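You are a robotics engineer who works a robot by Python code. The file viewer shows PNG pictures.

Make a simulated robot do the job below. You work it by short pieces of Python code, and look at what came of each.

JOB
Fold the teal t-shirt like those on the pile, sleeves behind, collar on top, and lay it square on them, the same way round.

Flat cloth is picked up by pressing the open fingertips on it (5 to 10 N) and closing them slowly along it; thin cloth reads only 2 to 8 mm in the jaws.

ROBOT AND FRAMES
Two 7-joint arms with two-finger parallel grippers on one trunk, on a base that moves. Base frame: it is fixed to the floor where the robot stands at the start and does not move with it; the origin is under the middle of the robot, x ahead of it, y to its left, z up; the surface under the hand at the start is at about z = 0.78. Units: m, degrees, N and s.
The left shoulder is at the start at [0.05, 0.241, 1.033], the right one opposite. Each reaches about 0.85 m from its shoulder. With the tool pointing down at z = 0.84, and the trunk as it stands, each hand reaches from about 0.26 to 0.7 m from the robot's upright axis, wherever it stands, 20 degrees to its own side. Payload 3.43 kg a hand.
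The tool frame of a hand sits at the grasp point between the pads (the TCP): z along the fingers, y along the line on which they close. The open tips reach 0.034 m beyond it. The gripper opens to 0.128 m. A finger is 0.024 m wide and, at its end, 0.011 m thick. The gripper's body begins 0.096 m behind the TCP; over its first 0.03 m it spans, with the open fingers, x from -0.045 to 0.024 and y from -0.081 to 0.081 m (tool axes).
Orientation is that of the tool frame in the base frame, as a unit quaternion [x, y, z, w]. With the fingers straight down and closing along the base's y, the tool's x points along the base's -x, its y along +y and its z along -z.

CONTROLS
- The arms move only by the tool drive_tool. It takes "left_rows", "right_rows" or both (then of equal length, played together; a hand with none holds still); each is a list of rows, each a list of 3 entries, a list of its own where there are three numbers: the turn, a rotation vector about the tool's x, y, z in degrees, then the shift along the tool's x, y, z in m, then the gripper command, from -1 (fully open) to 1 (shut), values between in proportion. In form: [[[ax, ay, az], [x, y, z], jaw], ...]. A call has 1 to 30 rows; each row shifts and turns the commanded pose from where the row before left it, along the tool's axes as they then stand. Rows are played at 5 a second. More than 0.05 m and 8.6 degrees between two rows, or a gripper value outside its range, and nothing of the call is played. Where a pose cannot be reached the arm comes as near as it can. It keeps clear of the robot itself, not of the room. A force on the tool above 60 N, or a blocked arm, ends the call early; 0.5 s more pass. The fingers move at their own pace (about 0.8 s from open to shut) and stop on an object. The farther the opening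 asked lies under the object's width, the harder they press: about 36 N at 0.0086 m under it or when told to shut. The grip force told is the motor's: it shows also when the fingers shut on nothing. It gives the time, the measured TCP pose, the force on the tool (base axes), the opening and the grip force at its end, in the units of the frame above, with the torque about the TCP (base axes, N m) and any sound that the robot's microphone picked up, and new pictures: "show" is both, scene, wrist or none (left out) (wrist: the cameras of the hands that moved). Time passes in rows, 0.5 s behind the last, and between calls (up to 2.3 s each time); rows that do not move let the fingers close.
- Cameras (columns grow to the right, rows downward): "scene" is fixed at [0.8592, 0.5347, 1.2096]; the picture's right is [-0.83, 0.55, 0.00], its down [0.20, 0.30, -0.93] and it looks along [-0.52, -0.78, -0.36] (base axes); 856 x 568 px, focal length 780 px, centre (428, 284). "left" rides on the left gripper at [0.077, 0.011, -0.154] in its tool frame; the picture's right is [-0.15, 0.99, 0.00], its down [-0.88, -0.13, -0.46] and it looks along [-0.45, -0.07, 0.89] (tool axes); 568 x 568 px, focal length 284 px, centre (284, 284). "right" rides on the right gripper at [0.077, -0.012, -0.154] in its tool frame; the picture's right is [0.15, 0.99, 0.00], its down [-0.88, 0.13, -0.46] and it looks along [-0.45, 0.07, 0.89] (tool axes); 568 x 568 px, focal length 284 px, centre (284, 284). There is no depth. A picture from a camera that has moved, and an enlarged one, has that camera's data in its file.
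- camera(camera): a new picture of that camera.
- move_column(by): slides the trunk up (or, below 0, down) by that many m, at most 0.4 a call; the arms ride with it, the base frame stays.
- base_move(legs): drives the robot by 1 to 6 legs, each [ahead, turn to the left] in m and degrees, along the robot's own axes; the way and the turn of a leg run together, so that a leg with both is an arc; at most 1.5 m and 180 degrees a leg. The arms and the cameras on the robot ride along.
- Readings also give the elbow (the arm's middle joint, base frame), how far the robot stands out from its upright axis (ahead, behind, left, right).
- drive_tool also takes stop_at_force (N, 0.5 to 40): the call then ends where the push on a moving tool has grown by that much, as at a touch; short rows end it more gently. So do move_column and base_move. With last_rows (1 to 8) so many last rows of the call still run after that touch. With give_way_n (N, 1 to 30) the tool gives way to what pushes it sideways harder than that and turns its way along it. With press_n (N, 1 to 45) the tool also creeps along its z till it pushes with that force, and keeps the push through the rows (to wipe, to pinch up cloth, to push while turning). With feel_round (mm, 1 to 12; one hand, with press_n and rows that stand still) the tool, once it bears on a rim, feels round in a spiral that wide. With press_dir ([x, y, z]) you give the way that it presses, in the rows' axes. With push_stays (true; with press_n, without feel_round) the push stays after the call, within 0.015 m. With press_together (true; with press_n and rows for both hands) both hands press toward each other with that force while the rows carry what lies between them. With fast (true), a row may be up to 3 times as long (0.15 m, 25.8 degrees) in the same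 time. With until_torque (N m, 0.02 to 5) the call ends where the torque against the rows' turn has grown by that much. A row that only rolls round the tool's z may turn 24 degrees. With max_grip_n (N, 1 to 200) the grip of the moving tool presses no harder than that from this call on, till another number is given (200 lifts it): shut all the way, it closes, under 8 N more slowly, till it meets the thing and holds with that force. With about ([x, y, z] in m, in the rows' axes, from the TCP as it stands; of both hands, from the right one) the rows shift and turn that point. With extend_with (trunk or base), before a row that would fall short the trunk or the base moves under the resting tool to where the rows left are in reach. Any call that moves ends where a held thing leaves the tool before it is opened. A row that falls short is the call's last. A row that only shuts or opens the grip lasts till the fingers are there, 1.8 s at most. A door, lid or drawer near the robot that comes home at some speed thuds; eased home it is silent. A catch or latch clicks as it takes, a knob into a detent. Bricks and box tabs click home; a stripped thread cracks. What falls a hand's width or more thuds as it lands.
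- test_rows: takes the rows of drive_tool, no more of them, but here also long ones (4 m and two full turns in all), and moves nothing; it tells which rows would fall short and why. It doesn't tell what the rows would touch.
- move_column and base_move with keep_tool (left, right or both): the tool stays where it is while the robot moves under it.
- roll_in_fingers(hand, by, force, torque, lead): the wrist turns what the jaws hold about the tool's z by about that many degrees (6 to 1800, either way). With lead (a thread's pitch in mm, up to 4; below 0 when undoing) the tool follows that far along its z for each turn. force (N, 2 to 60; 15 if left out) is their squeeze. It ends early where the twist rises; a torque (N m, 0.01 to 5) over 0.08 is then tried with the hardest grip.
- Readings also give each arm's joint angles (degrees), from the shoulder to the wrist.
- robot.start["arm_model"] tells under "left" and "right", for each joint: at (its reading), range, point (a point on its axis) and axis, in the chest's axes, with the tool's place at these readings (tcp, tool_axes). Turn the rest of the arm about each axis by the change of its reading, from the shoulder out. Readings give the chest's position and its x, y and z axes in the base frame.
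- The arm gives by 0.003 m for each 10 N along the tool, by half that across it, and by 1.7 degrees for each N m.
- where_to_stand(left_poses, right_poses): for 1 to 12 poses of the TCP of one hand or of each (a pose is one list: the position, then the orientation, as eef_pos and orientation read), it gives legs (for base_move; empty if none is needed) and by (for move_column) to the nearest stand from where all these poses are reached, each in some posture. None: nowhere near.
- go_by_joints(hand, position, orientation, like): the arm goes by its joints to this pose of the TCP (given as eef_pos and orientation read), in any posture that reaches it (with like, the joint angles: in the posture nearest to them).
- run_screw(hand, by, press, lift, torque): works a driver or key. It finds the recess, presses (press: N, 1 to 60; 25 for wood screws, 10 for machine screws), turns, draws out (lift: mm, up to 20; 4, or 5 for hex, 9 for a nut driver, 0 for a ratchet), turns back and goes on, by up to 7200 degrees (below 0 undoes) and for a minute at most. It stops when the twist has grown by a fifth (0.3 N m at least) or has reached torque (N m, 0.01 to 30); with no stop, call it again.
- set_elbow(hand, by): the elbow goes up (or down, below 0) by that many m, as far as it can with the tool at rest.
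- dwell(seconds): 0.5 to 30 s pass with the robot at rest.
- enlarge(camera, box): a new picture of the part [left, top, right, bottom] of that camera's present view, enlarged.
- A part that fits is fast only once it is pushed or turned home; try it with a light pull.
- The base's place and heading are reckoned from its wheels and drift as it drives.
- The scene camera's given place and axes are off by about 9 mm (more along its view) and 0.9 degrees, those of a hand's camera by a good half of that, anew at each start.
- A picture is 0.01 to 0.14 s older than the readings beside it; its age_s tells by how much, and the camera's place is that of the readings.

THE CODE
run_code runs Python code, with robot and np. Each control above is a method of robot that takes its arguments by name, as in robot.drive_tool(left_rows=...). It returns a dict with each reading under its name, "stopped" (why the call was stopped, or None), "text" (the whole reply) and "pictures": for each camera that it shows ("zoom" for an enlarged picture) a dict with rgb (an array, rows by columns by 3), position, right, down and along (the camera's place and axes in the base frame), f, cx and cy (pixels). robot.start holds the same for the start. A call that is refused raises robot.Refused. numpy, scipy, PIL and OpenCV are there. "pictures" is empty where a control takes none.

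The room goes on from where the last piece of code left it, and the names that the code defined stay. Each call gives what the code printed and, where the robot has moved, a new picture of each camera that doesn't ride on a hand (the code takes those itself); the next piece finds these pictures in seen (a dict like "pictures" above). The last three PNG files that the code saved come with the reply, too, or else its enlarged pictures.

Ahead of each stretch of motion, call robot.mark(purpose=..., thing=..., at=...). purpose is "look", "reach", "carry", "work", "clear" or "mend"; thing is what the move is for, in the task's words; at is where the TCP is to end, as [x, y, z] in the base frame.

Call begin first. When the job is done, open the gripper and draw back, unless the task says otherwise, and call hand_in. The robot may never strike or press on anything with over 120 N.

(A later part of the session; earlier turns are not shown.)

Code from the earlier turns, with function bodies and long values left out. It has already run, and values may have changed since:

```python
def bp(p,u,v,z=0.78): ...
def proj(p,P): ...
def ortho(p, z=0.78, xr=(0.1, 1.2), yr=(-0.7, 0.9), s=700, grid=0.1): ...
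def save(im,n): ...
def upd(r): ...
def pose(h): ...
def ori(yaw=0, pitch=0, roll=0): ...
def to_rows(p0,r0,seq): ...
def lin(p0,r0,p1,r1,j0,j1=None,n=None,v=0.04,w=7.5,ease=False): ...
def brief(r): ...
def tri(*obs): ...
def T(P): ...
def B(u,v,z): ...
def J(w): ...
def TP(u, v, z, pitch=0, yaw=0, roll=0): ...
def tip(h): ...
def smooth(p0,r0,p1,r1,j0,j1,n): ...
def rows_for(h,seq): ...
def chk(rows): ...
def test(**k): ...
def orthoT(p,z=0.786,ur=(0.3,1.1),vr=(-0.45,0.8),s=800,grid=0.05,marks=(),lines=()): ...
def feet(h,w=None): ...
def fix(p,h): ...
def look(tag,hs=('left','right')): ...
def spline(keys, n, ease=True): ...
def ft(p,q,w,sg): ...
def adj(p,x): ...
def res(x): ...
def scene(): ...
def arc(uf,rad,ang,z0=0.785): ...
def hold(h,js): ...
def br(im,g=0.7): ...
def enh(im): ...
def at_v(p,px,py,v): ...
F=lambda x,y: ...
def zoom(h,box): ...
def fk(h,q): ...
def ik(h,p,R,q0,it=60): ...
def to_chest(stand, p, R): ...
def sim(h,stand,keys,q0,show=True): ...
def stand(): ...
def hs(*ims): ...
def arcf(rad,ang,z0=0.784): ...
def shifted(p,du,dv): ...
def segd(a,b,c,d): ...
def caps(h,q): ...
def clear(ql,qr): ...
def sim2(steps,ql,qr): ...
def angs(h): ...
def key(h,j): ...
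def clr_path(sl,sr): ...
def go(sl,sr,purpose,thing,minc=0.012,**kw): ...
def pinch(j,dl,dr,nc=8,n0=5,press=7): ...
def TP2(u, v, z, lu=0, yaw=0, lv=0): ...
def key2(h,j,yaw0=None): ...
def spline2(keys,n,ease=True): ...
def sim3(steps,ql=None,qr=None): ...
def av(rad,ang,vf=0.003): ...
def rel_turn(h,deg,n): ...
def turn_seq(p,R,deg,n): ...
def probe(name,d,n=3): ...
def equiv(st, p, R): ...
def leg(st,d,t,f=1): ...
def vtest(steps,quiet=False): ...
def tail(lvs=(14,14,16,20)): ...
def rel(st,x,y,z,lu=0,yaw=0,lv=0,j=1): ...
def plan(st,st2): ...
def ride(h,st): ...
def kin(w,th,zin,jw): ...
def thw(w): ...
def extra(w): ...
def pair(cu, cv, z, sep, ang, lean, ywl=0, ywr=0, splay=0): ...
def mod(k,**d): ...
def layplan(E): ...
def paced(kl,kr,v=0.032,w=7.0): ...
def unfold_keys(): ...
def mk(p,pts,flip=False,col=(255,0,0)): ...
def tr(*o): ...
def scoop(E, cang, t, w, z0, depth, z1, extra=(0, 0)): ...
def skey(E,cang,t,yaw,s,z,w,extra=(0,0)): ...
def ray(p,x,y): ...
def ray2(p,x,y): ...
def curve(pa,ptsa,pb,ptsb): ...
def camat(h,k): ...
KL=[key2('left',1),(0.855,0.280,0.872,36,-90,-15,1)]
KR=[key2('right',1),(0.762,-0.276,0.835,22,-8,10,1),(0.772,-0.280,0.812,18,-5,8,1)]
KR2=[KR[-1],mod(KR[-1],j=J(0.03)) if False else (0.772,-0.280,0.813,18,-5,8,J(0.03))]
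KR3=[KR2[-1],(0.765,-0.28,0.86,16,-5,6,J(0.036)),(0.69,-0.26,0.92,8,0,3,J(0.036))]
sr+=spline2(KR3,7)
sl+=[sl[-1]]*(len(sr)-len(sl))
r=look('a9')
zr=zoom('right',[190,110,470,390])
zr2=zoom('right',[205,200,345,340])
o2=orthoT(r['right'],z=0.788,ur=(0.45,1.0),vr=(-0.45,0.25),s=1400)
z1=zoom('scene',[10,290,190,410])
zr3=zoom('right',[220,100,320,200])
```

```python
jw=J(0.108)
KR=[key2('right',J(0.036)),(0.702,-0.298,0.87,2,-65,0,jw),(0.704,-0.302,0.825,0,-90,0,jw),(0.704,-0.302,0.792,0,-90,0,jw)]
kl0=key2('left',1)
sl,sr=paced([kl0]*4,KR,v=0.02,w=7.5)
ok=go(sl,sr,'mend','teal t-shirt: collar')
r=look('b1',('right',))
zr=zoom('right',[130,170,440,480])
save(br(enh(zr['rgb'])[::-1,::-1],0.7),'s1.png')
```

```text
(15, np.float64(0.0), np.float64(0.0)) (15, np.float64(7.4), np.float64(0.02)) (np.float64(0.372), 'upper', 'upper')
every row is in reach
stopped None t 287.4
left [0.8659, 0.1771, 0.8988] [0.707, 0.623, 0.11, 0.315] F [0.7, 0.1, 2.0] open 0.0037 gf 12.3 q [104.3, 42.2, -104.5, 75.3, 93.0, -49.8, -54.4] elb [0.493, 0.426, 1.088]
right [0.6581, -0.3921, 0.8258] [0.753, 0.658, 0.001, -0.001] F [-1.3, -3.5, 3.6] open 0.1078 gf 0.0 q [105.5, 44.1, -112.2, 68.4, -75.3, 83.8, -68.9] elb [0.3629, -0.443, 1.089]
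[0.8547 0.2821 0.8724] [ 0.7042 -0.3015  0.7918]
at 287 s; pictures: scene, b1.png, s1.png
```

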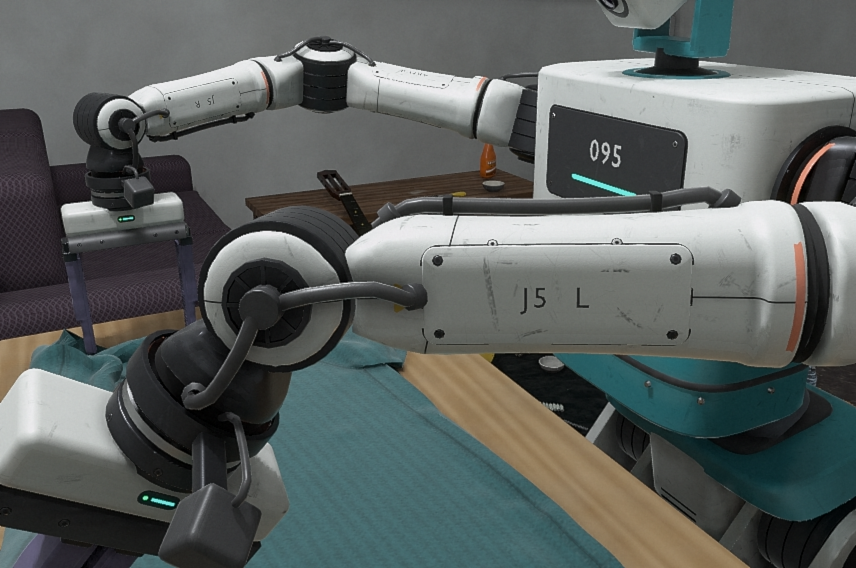

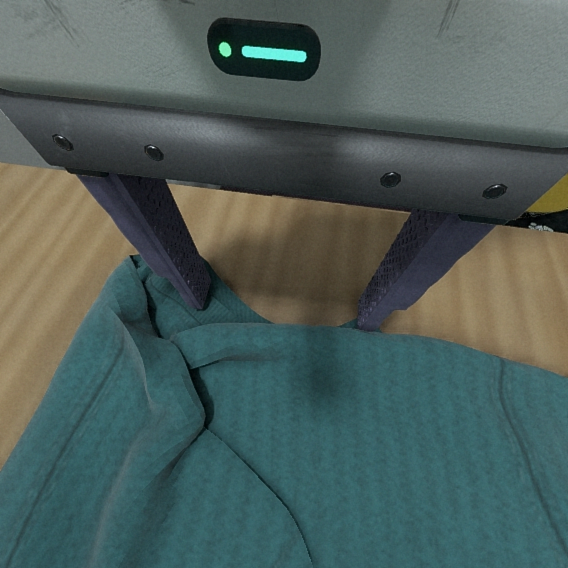

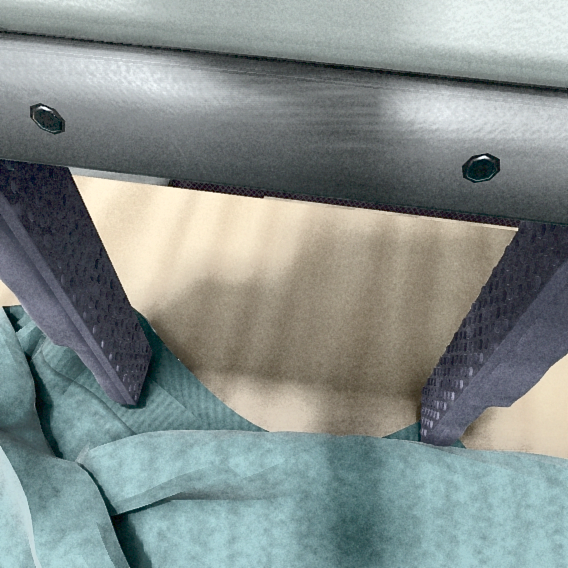

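```python
def slide(h,d,n,jw,n0=5,press=7,purpose='mend',thing='teal t-shirt'):
    p,R=pose(h); dd=B(d[0],d[1],0)-B(0,0,0); t=R.inv().apply(dd)/n
    rows=[[[0,0,0],[0,0,0],jw]]*n0+[[[0,0,0],[float(x) for x in t],jw]]*n
    robot.mark(purpose=purpose,thing=thing,at=[float(x) for x in p+dd])
    r=upd(robot.drive_tool(**{h+'_rows':rows},press_n=press)); brief(r); print(tip(h))
slide('right',(-0.008,-0.05),9,jw,n0=6)
r=look('b2',('right',))
```

```text
stopped None t 290.9
left [0.8656, 0.1773, 0.8989] [0.707, 0.623, 0.11, 0.316] F [0.5, -0.5, 2.3] open 0.0037 gf 12.5 q [104.2, 42.2, -104.5, 75.3, 93.0, -49.8, -54.5] elb [0.493, 0.426, 1.088]
right [0.6447, -0.4397, 0.8155] [0.751, 0.66, 0.007, 0.002] F [0.8, 0.4, 5.7] open 0.1078 gf 0.3 q [104.3, 49.2, -112.0, 67.1, -76.7, 82.8, -75.3] elb [0.343, -0.461, 1.08]
[ 0.6976052  -0.35030237  0.78150361]
at 291 s; pictures: scene, b2.png
```

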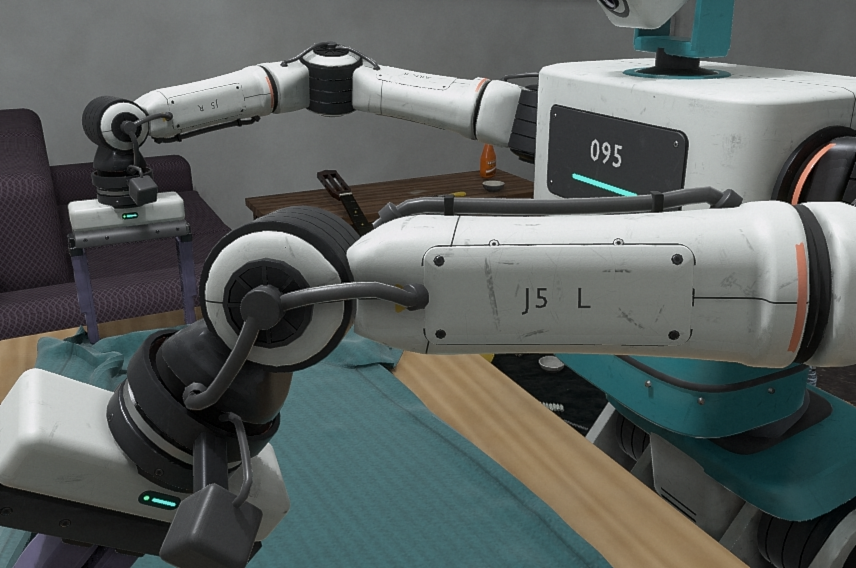

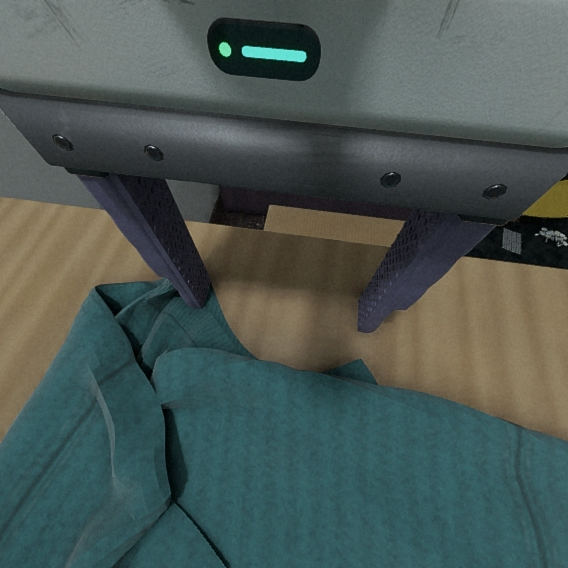

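```python
sc=scene()
o1=orthoT(sc,z=0.786,ur=(0.3,0.9),vr=(-0.45,0.35),s=1100)
o2=orthoT(r['right'],z=0.788,ur=(0.4,0.95),vr=(-0.45,0.35),s=1100,lines=feet('right'))
save(np.vstack([np.array(o1),br(np.array(o2),0.7)]),'s2.png')
zr=zoom('right',[290,130,500,340])
save(br(enh(zr['rgb'])[::-1,::-1],0.7),'s1.png')
```

```text
at 291 s; pictures: s2.png, s1.png
```

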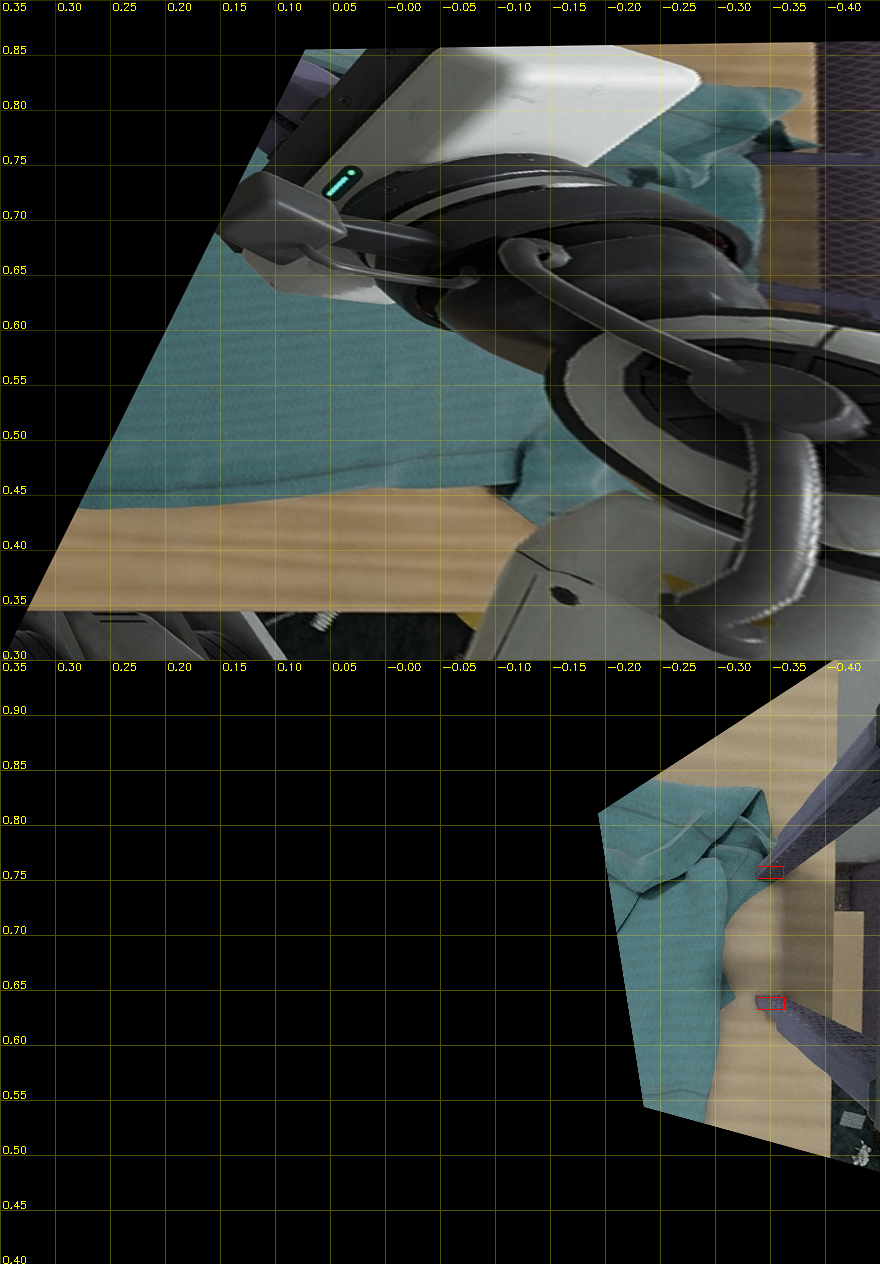

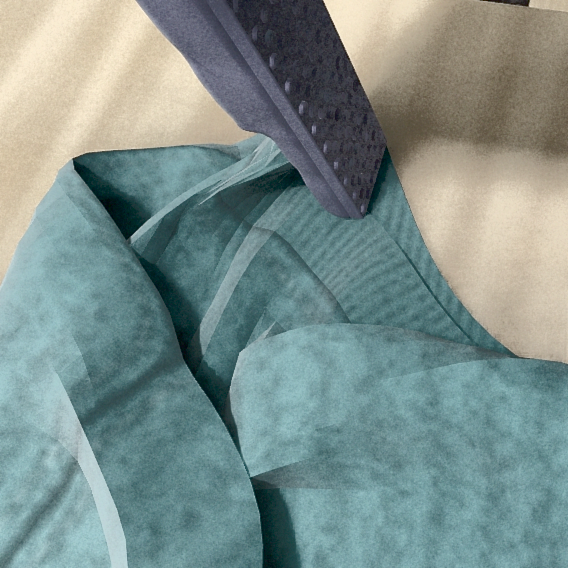

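```python
jc=J(0.006)
KR=[key2('right',jw),(0.69,-0.348,0.815,0,-90,0,jw),(0.660,-0.335,0.825,0,-90,-3,J(0.03)),(0.643,-0.325,0.806,0,-90,-5,jc),(0.643,-0.321,0.7895,0,-90,-5,jc),(0.643,-0.310,0.787,0,-90,-5,jc)]
sl,sr=paced([kl0]*6,KR,v=0.011)
ok=go(sl,sr,'mend','teal t-shirt: collar')
zr=zoom('right',[200,170,370,340]); a=br(enh(zr['rgb'])[::-1,::-1],0.7)
if ok:
    slide('right',(-0.012,-0.05),9,jc,n0=4)
r=look('b3',('right',))
save(a,'s1.png')
```

```text
(13, np.float64(0.1), np.float64(0.0)) (13, np.float64(1.0), np.float64(0.011)) (np.float64(0.372), 'upper', 'upper')
every row is in reach
stopped None t 294.4
left [0.8659, 0.1771, 0.8989] [0.707, 0.623, 0.11, 0.315] F [0.1, -0.2, 2.1] open 0.0037 gf 13.3 q [104.3, 42.2, -104.5, 75.3, 93.0, -49.8, -54.4] elb [0.493, 0.426, 1.088]
right [0.5956, -0.3904, 0.8182] [0.754, 0.655, -0.039, 0.027] F [-2.5, -3.3, 0.9] open 0.0064 gf 0.0 q [109.8, 53.0, -115.1, 88.6, -82.2, 84.8, -57.4] elb [0.322, -0.472, 1.094]
[0.8547 0.2821 0.8725] [ 0.6416 -0.3114  0.7844]
stopped None t 297.6
left [0.8655, 0.1772, 0.899] [0.707, 0.623, 0.11, 0.316] F [0.5, -0.1, 1.2] open 0.0037 gf 12.5 q [104.2, 42.2, -104.5, 75.3, 93.1, -49.8, -54.5] elb [0.493, 0.426, 1.088]
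right [0.5774, -0.4375, 0.8169] [0.753, 0.657, -0.037, 0.029] F [-1.4, 0.2, 6.6] open 0.0059 gf 0.1 q [110.2, 59.5, -115.2, 88.3, -84.3, 85.4, -63.8] elb [0.292, -0.489, 1.085]
[ 0.63001151 -0.36047877  0.78305015]
at 298 s; pictures: scene, b3.png, s1.png
```

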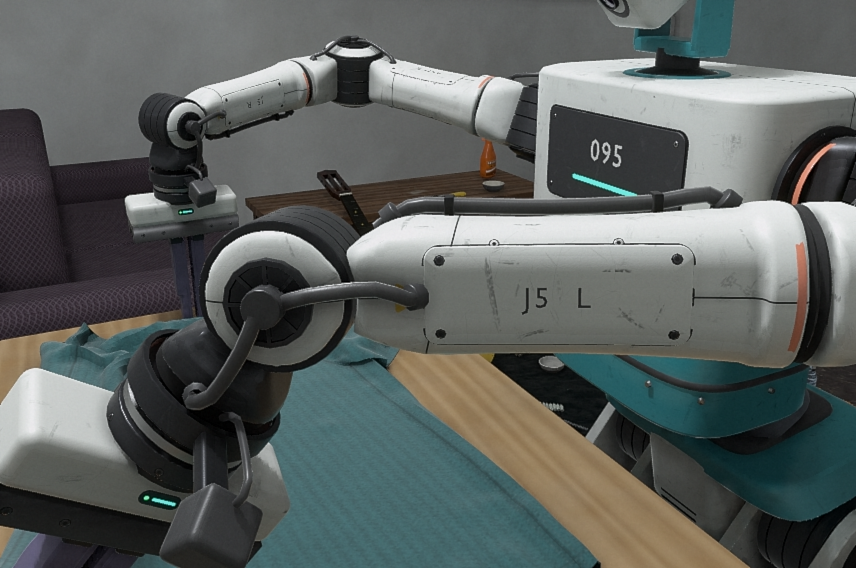

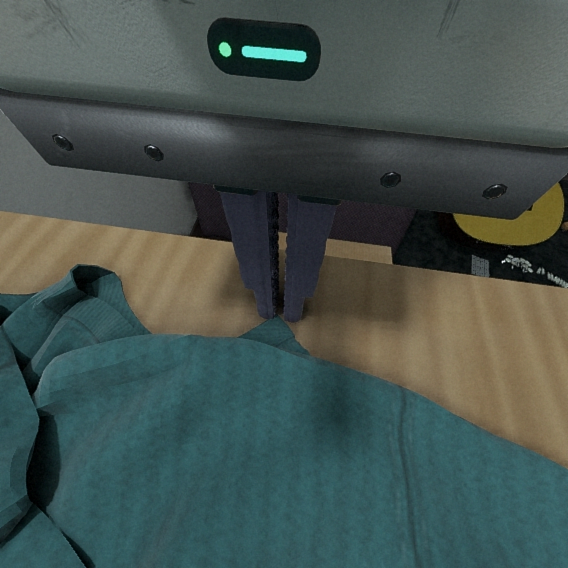

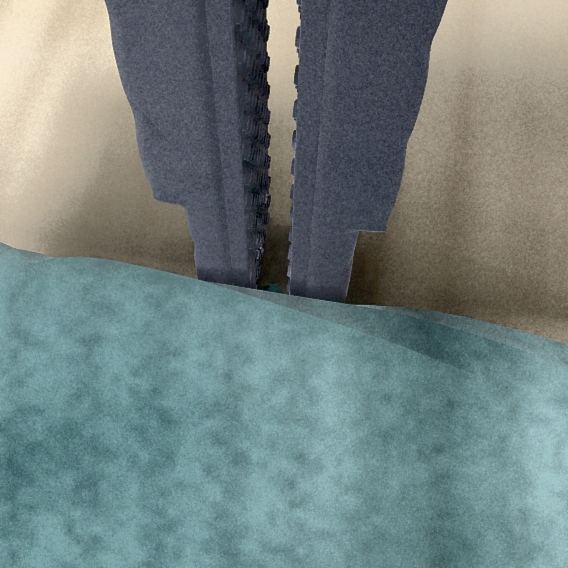

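```python
sc=scene()
o1=orthoT(sc,z=0.786,ur=(0.3,0.65),vr=(-0.45,0.35),s=1100)
o2=orthoT(r['right'],z=0.786,ur=(0.42,0.85),vr=(-0.45,-0.15),s=2400,lines=feet('right'))
save(np.array(o1),'s2.png'); save(br(np.array(o2),0.7),'s3.png')
zr=zoom('right',[230,130,568,330])
save(br(enh(zr['rgb'])[::-1,::-1],0.7),'s1.png')
```

```text
at 298 s; pictures: s2.png, s3.png, s1.png
```

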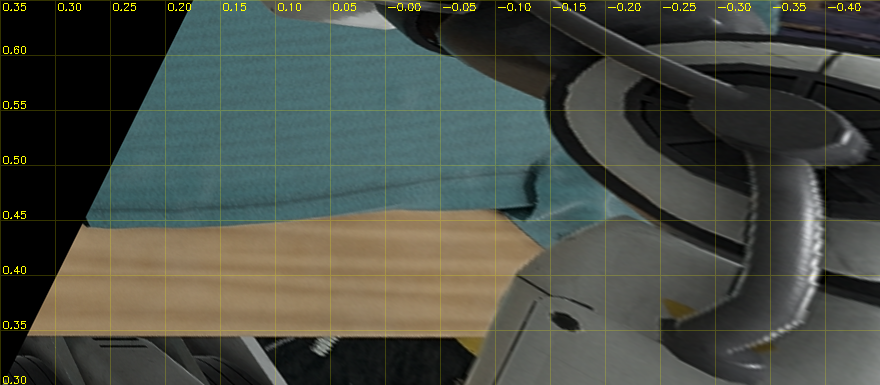

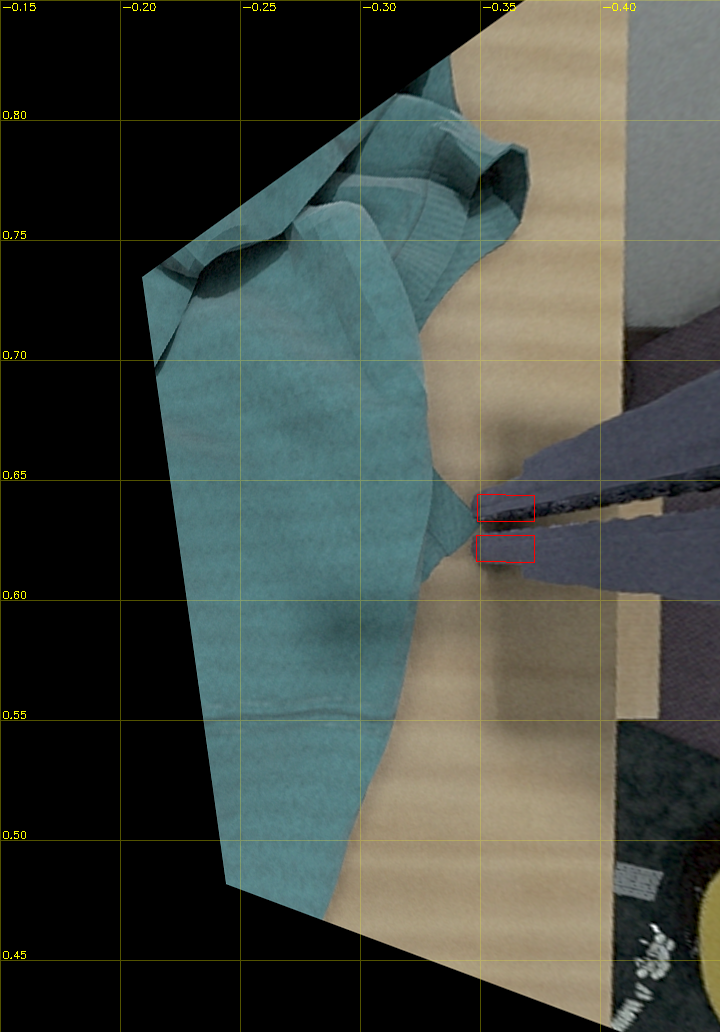

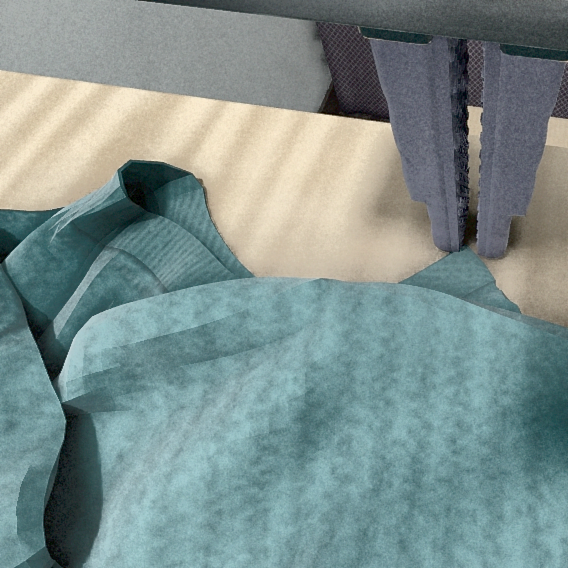

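```python
j34=J(0.034)
KR=[key2('right',jc),(0.630,-0.363,0.805,0,-70,0,J(0.015)),(0.631,-0.366,0.808,0,-25,0,j34),(0.631,-0.366,0.789,0,0,0,j34),(0.631,-0.342,0.788,0,0,0,j34)]
sl,sr=paced([kl0]*5,KR,v=0.011,w=7.5)
ok=go(sl,sr,'mend','teal t-shirt: collar')
zr=zoom('right',[200,170,370,340]); a=br(enh(zr['rgb'])[::-1,::-1],0.7)
save(a,'s1.png')
```

```text
(16, np.float64(0.1), np.float64(0.0)) (16, np.float64(7.3), np.float64(0.011)) (np.float64(0.372), 'upper', 'upper')
every row is in reach
stopped None t 301.4
left [0.866, 0.1779, 0.898] [0.707, 0.623, 0.11, 0.315] F [0.9, 0.6, 2.7] open 0.0037 gf 12.4 q [104.2, 42.3, -104.5, 75.3, 93.1, -49.8, -54.6] elb [0.493, 0.426, 1.087]
right [0.5798, -0.4238, 0.8191] [0.065, 0.998, 0.0, -0.003] F [0.0, -4.8, 0.8] open 0.033 gf 0.1 q [106.5, 60.8, -109.1, 87.5, -81.7, 86.1, -155.6] elb [0.289, -0.492, 1.074]
[0.8547 0.2829 0.8716] [ 0.6306 -0.3434  0.7851]
at 301 s; pictures: scene, s1.png
```

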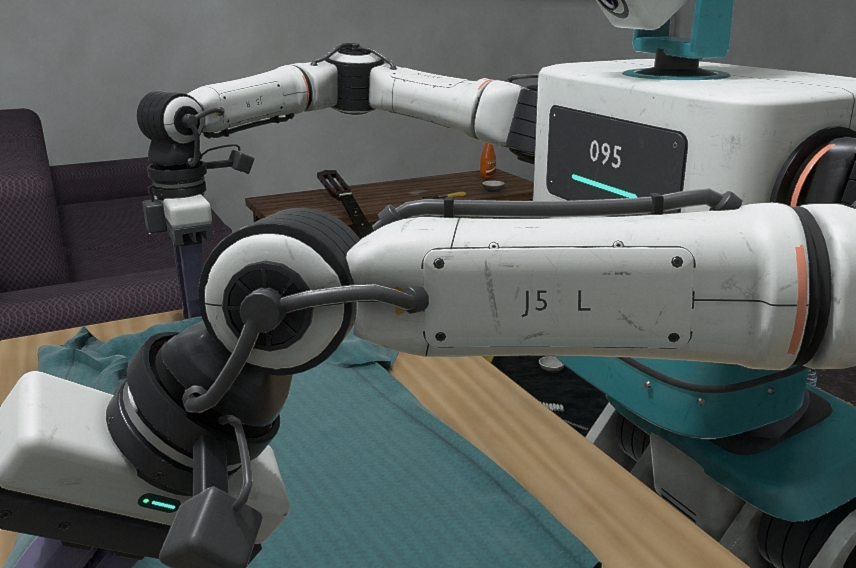

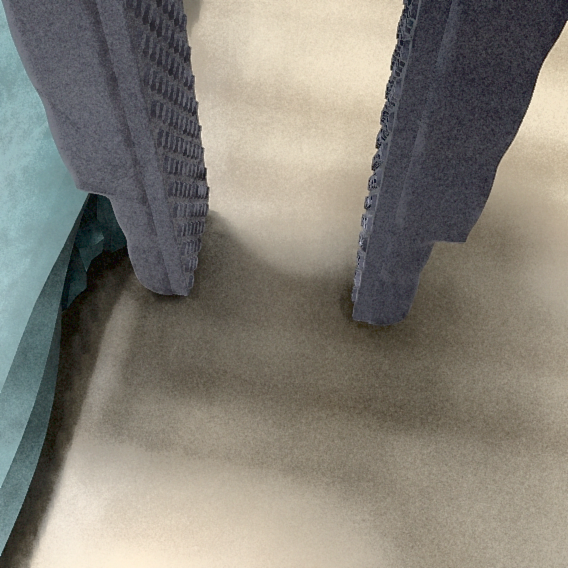

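```python
j44=J(0.046)
KR=[key2('right',j34),(0.640,-0.348,0.815,0,-10,0,j34),(0.72,-0.352,0.85,3,-55,0,j44),(0.774,-0.350,0.848,6,-90,0,j44)]
sl,sr=paced([kl0]*4,KR,v=0.02,w=7.8)
ok=go(sl,sr,'mend','teal t-shirt: collar')
r=look('b4',('right',))
zr=zoom('right',[170,150,400,380]); a=br(enh(zr['rgb'])[::-1,::-1],0.7)
o2=orthoT(r['right'],z=0.79,ur=(0.55,0.9),vr=(-0.45,-0.2),s=2400,lines=feet('right'))
save(br(np.array(o2),0.7),'s3.png'); save(a,'s1.png')
```

```text
(13, np.float64(0.0), np.float64(0.001)) (13, np.float64(7.8), np.float64(0.019)) (np.float64(0.372), 'upper', 'upper')
every row is in reach
stopped None t 304.9
left [0.8654, 0.177, 0.8989] [0.707, 0.623, 0.11, 0.315] F [0.5, 0.4, 2.0] open 0.0037 gf 12.2 q [104.3, 42.3, -104.5, 75.4, 93.0, -49.9, -54.4] elb [0.493, 0.426, 1.088]
right [0.7173, -0.4489, 0.882] [0.752, 0.657, 0.033, 0.039] F [-1.9, -3.3, 1.7] open 0.045 gf 0.1 q [104.9, 35.3, -107.6, 41.5, -75.9, 87.4, -85.6] elb [0.396, -0.409, 1.095]
[0.8543 0.282  0.8725] [ 0.7738 -0.3502  0.8482]
at 305 s; pictures: scene, b4.png, s3.png, s1.png
```

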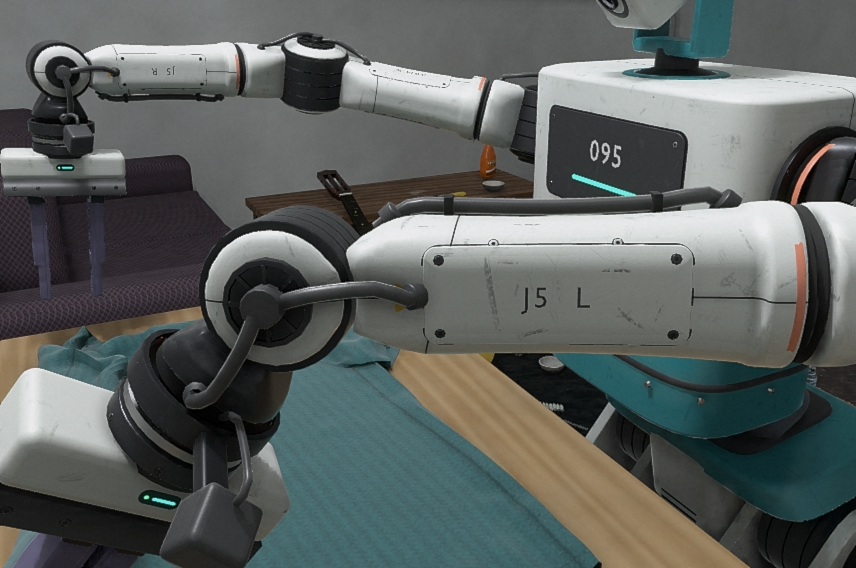

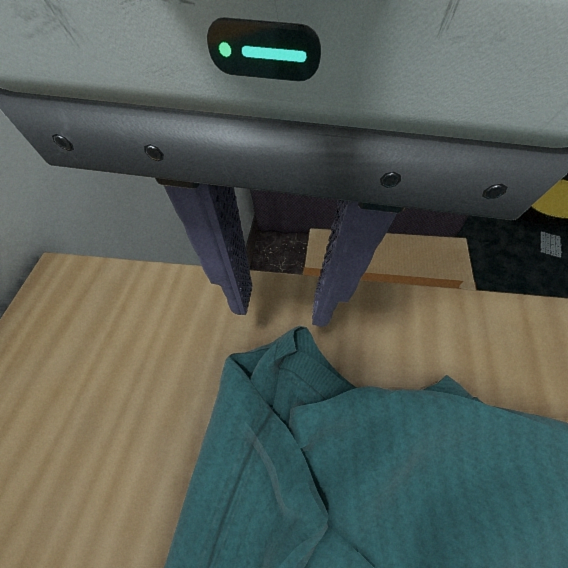

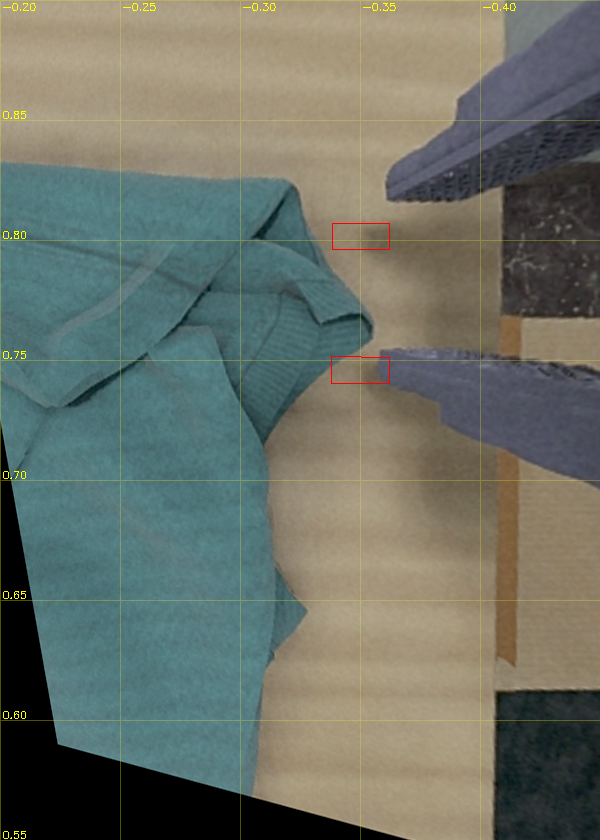

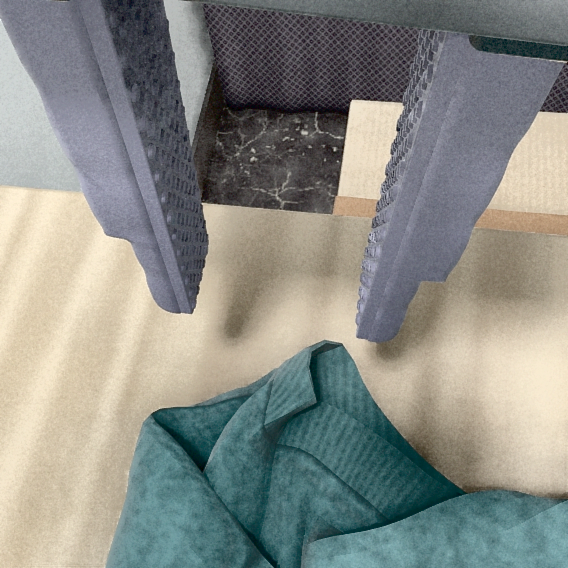

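```python
KR=[key2('right',j44),(0.767,-0.337,0.82,3,-90,0,j44),(0.767,-0.335,0.787,2,-90,0,j44)]
sl,sr=paced([kl0]*3,KR,v=0.014)
ok=go(sl,sr,'reach','teal t-shirt: collar')
def pinch1(h,j0,d=(0,0),nc=8,n0=4,press=7):
    p,R=pose(h); dd=B(d[0],d[1],0)-B(0,0,0); t=[float(x) for x in R.inv().apply(dd)/nc]
    js=list(np.linspace(j0,J(0.008),nc))
    rows=[[[0,0,0],[0,0,0],j0]]*n0+[[[0,0,0],t,float(x)] for x in js]+[[[0,0,0],[0,0,0],1.0]]*3
    r=upd(robot.drive_tool(**{h+'_rows':rows},press_n=press)); brief(r); print(tip(h))
if ok: pinch1('right',j44)
zr=zoom('right',[170,150,400,380]); save(br(enh(zr['rgb'])[::-1,::-1],0.7),'s1.png')
```

```text
(6, np.float64(0.0), np.float64(0.001)) (6, np.float64(1.3), np.float64(0.013)) (np.float64(0.372), 'upper', 'upper')
every row is in reach
stopped None t 306.5
left [0.8659, 0.1777, 0.8987] [0.707, 0.623, 0.11, 0.315] F [0.6, 0.1, 2.2] open 0.0037 gf 12.6 q [104.2, 42.3, -104.4, 75.3, 93.0, -49.8, -54.5] elb [0.493, 0.426, 1.088]
right [0.7144, -0.4334, 0.8208] [0.753, 0.657, 0.014, 0.015] F [-2.1, -1.4, 3.8] open 0.045 gf 0.1 q [99.6, 33.4, -110.8, 41.2, -73.1, 83.8, -84.5] elb [0.406, -0.402, 1.072]
[0.8547 0.2827 0.8723] [ 0.7668 -0.3351  0.7868]
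stopped None t 309.8
left [0.8658, 0.178, 0.8989] [0.707, 0.623, 0.11, 0.316] F [0.1, -0.5, 2.2] open 0.0037 gf 12.2 q [104.2, 42.3, -104.4, 75.3, 93.0, -49.8, -54.5] elb [0.493, 0.426, 1.088]
right [0.7147, -0.4331, 0.8169] [0.752, 0.659, 0.014, 0.015] F [-0.6, -1.0, 6.3] open 0.0037 gf 26.6 q [99.1, 33.4, -110.7, 41.2, -73.3, 83.3, -84.7] elb [0.407, -0.402, 1.069]
[ 0.76709607 -0.33472668  0.78292862]
at 310 s; pictures: scene, s1.png
```

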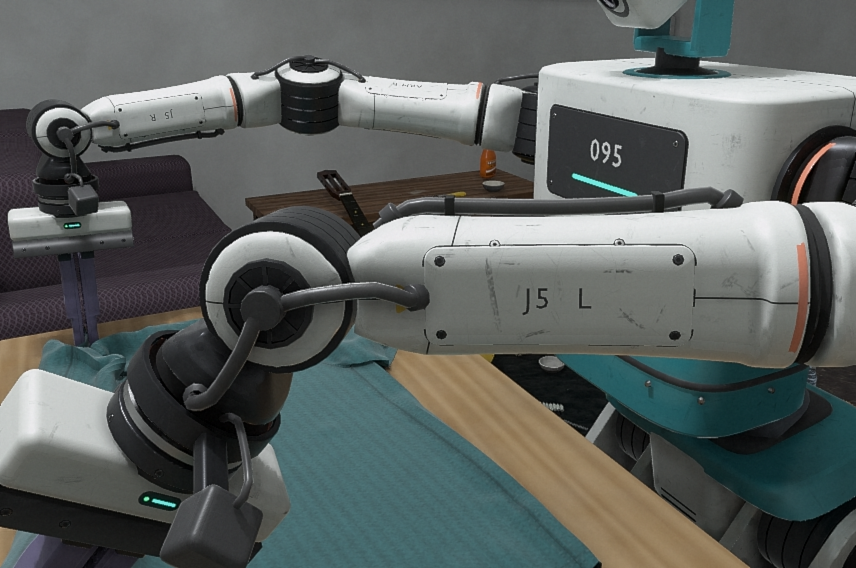

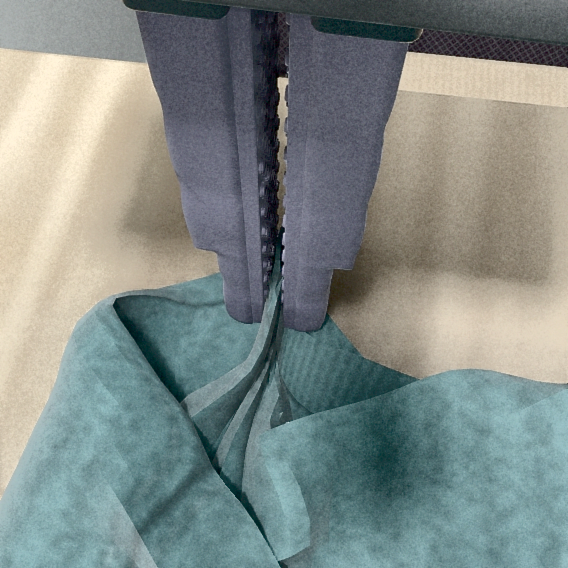

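```python
KL=[key2('left',1),(0.82,0.285,0.99,36,-90,-15,1),(0.71,0.29,1.15,36,-90,-15,1),(0.585,0.295,1.27,36,-90,-15,1)]
KR=[key2('right',1),(0.735,-0.333,0.90,10,-90,6,1),(0.645,-0.325,1.03,18,-90,12,1),(0.55,-0.318,1.135,22,-90,15,1)]
for a,b in zip(KL,KR): print(round(float(np.linalg.norm(np.array(a[:3])-np.array(b[:3]))),3))
sl,sr=paced(KL,KR,v=0.024)
ok=go(sl,sr,'mend','teal t-shirt')
r=look('b5')
```

```text
0.63
0.63
0.63
0.629
(22, np.float64(0.2), np.float64(0.024)) (22, np.float64(2.0), np.float64(0.024)) (np.float64(0.372), 'upper', 'upper')
every row is in reach
stopped None t 314.7
left [0.602, 0.2252, 1.2969] [0.71, 0.62, 0.108, 0.316] F [1.7, -0.5, 1.1] open 0.0037 gf 12.7 q [151.6, 44.1, -88.8, 74.7, 114.6, -104.3, -48.1] elb [0.371, 0.45, 1.242]
right [0.4898, -0.3945, 1.163] [0.734, 0.64, 0.221, 0.058] F [0.5, -1.9, -0.9] open 0.0035 gf 25.6 q [144.2, 66.8, -92.2, 86.3, -63.8, 111.6, -59.2] elb [0.208, -0.497, 1.147]
[0.5867 0.2947 1.2705] [ 0.5502 -0.3178  1.1325]
at 316 s; pictures: scene, b5.png
```

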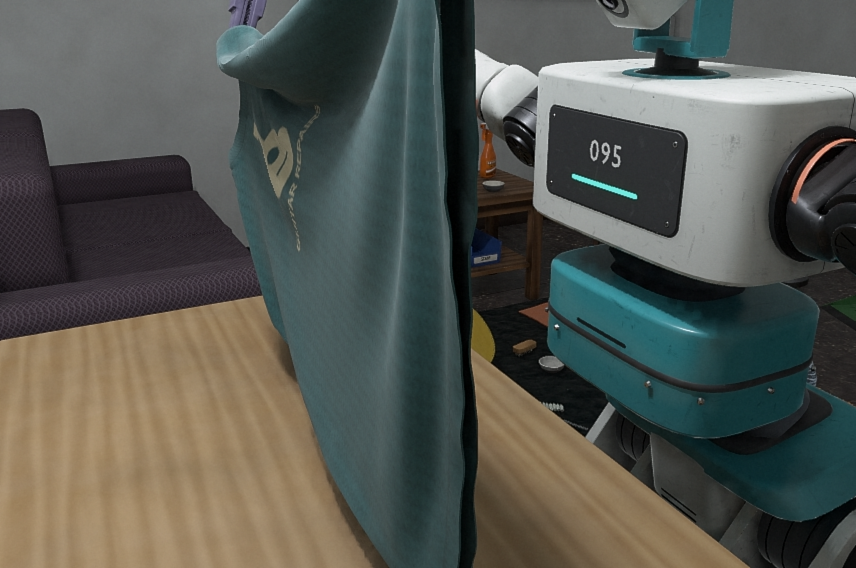

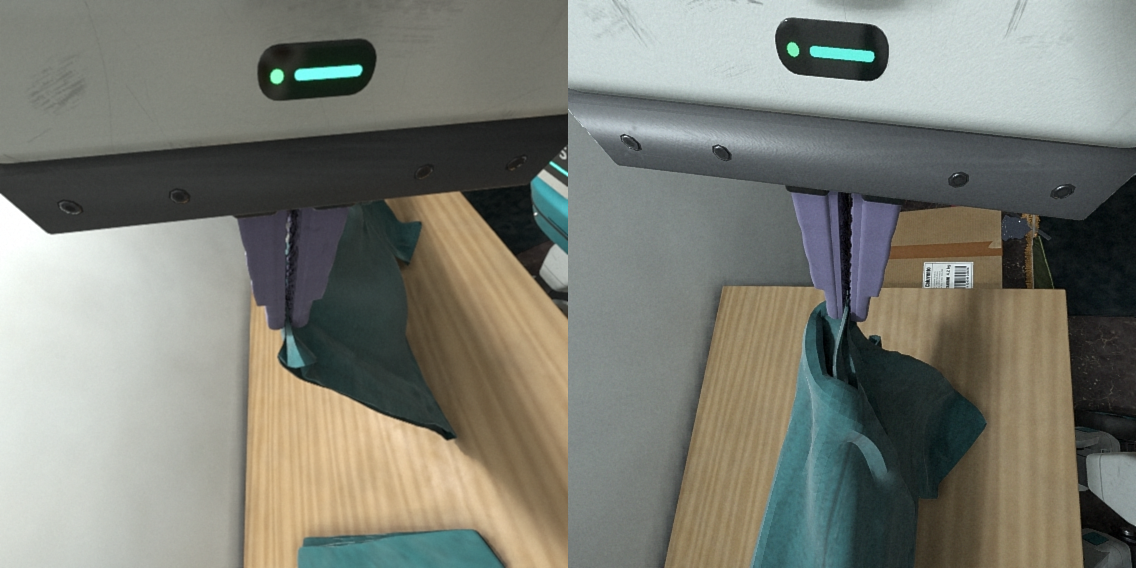

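```python
zr=zoom('right',[130,60,350,280]); zr2=zoom('right',[215,180,315,280])
save(np.hstack([br(enh(zr['rgb'])[::-1,::-1],0.55),br(enh(zr2['rgb'])[::-1,::-1],0.5)]),'s1.png')
z1=zoom('scene',[130,0,430,400]); save(br(z1['rgb'],0.6),'s2.png')
print(np.round(T(bp(r['right'],567-(985-568),567-425,0.785)),3), np.round(T(bp(r['left'],567-455,567-437,0.79)),3))
```

```text
[ 0.459 -0.189  0.785] [0.584 0.311 0.79 ]
at 317 s; pictures: s1.png, s2.png
```

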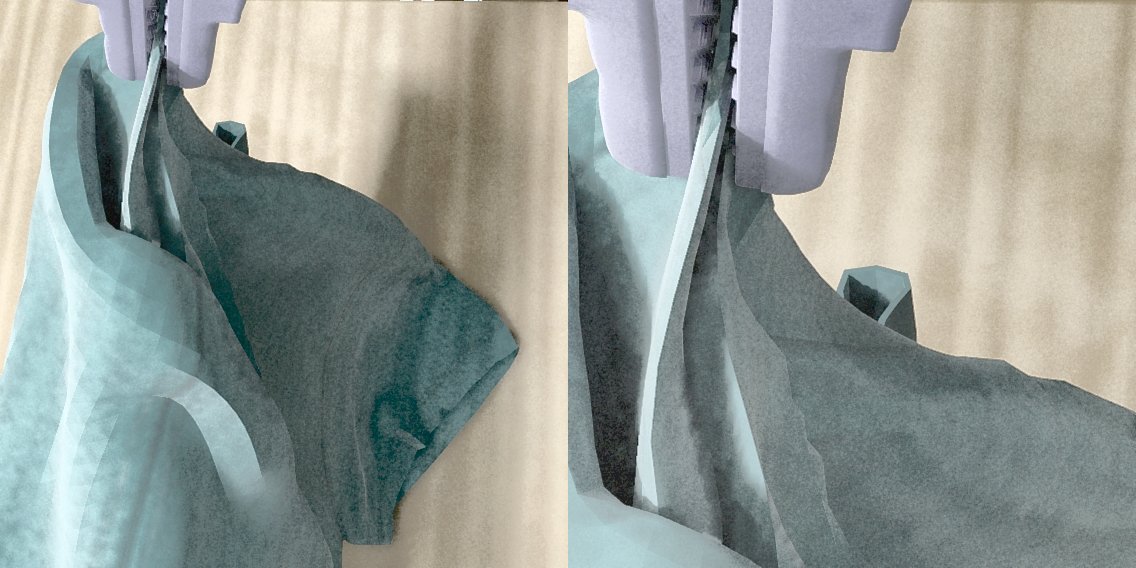

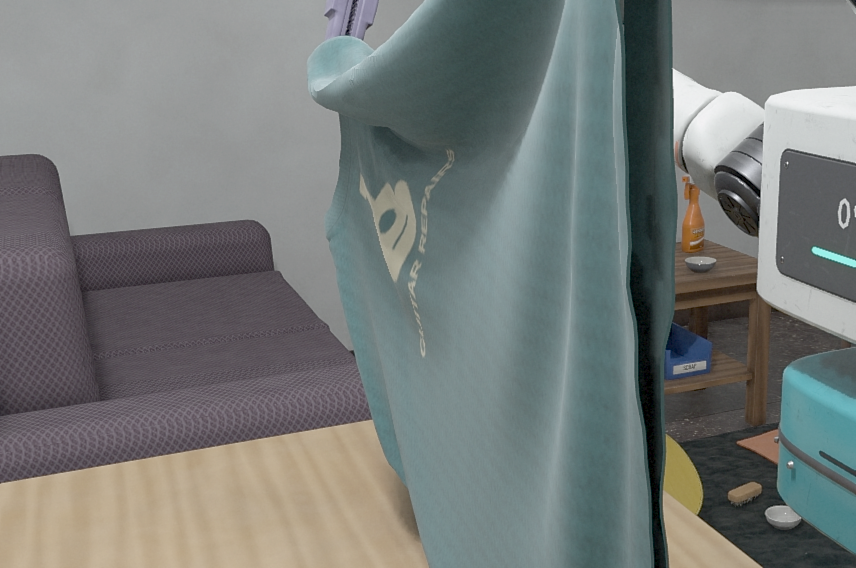

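```python
KL=[key2('left',1),(0.53,0.305,1.335,36,-90,-15,1),(0.44,0.318,1.365,38,-90,-15,1)]
KR=[key2('right',1),(0.505,-0.32,1.225,24,-98,15,1),(0.42,-0.318,1.265,28,-108,15,1)]
for a,b in zip(KL,KR): print(round(float(np.linalg.norm(np.array(a[:3])-np.array(b[:3]))),3))
sl,sr=paced(KL,KR,v=0.018)
ok=go(sl,sr,'mend','teal t-shirt')
r=look('b6')
zr=zoom('right',[130,60,370,300])
save(br(enh(zr['rgb'])[::-1,::-1],0.55),'s1.png')
```

```text
0.629
0.635
0.644
(13, np.float64(0.5), np.float64(0.017)) (13, np.float64(1.8), np.float64(0.017)) (np.float64(0.372), 'upper', 'upper')
left hand would fall short: row 10, 11, 12, 13 (row 10: joint 1, 6 at its end (1 is at the shoulder); short by 0.01 m and 0.0 degrees; another posture of the arm reaches the last pose; with extend_with the robot looks for a place from which the rows are in reach)
right hand would fall short: row 7, 8, 9, 10, 11, 12, 13 (row 7: joint 1, 6 at its end (1 is at the shoulder); short by 0.004 m and 0.0 degrees; another posture of the arm reaches the last pose; with extend_with the robot looks for a place from which the rows are in reach)
NOT MOVED
at 317 s; pictures: scene, b6.png, s1.png
```

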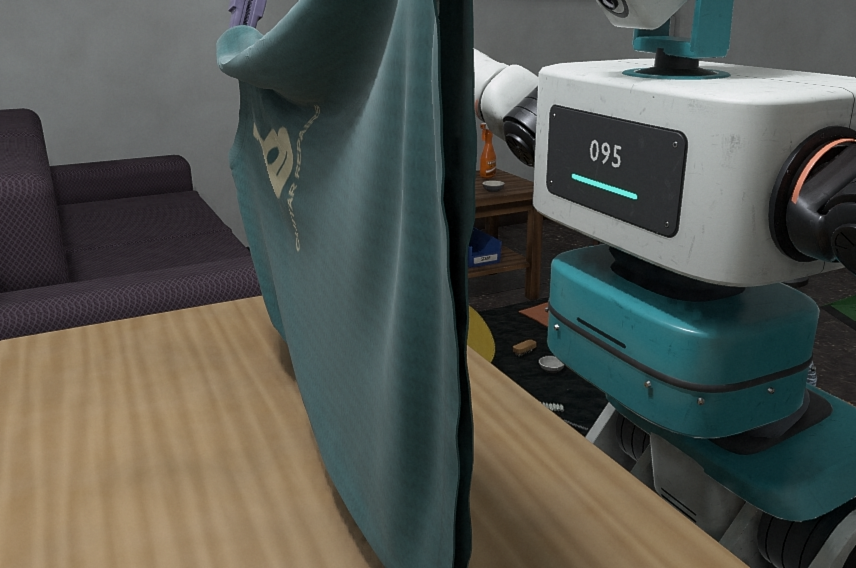

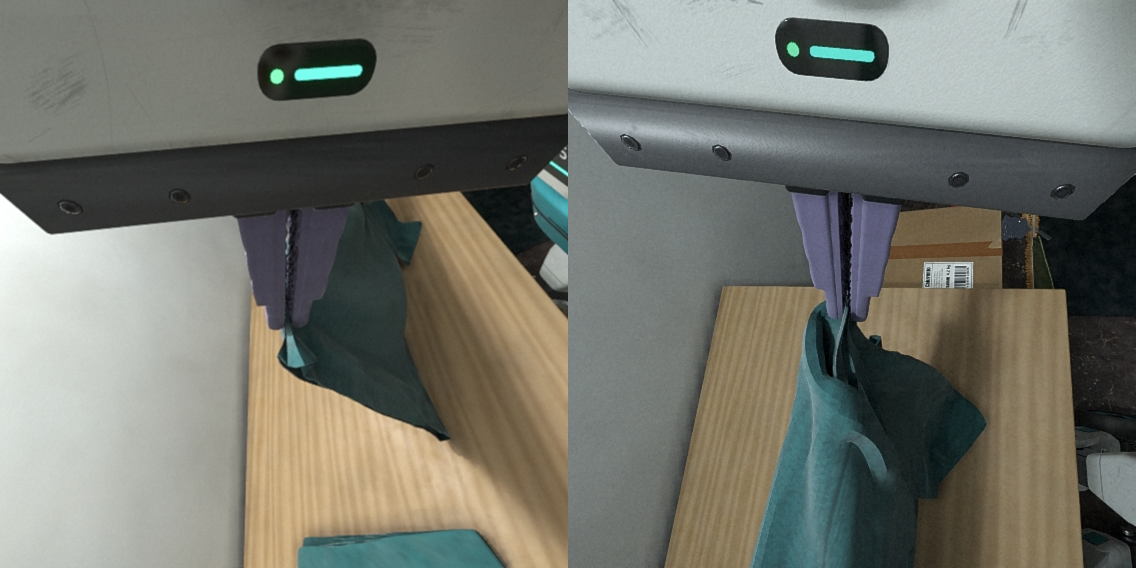

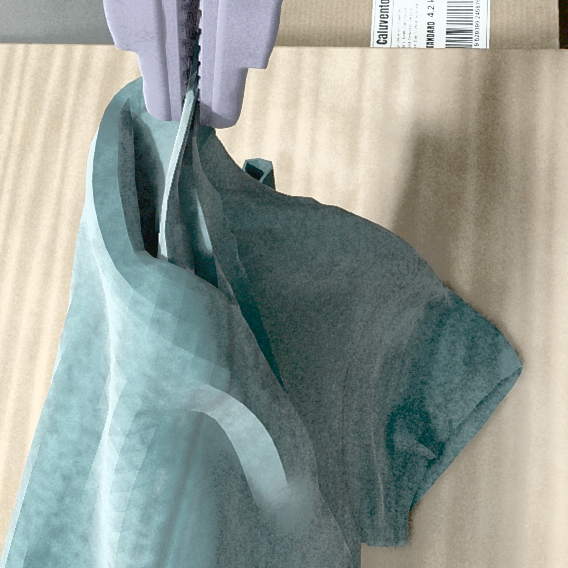

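```python
KL=[key2('left',1),(0.53,0.305,1.335,47,-90,-15,1),(0.445,0.318,1.365,58,-90,-15,1)]
KR=[key2('right',1),(0.505,-0.32,1.225,40,-98,15,1),(0.425,-0.318,1.265,54,-105,15,1)]
sl,sr=paced(KL,KR,v=0.018)
ok=go(sl,sr,'mend','teal t-shirt')
if ok:
    r=look('b6')
    zr=zoom('right',[100,20,380,300])
    save(br(enh(zr['rgb'])[::-1,::-1],0.55),'s1.png')
```

```text
(12, np.float64(2.3), np.float64(0.018)) (12, np.float64(3.5), np.float64(0.018)) (np.float64(0.372), 'upper', 'upper')
every row is in reach
stopped None t 320.1
left [0.4562, 0.2677, 1.3821] [0.652, 0.571, 0.223, 0.446] F [0.8, -0.9, 1.9] open 0.0037 gf 12.8 q [165.5, 50.8, -72.9, 85.5, 109.6, -112.3, -39.2] elb [0.31, 0.486, 1.239]
right [0.3511, -0.3756, 1.2837] [0.734, 0.491, 0.424, 0.203] F [2.0, -1.3, 1.9] open 0.0035 gf 26.1 q [165.2, 74.5, -75.8, 98.6, -65.1, 115.3, -34.0] elb [0.145, -0.504, 1.133]
[0.4452 0.3183 1.365 ] [ 0.4248 -0.3182  1.2647]
at 322 s; pictures: scene, b6.png, s1.png
```

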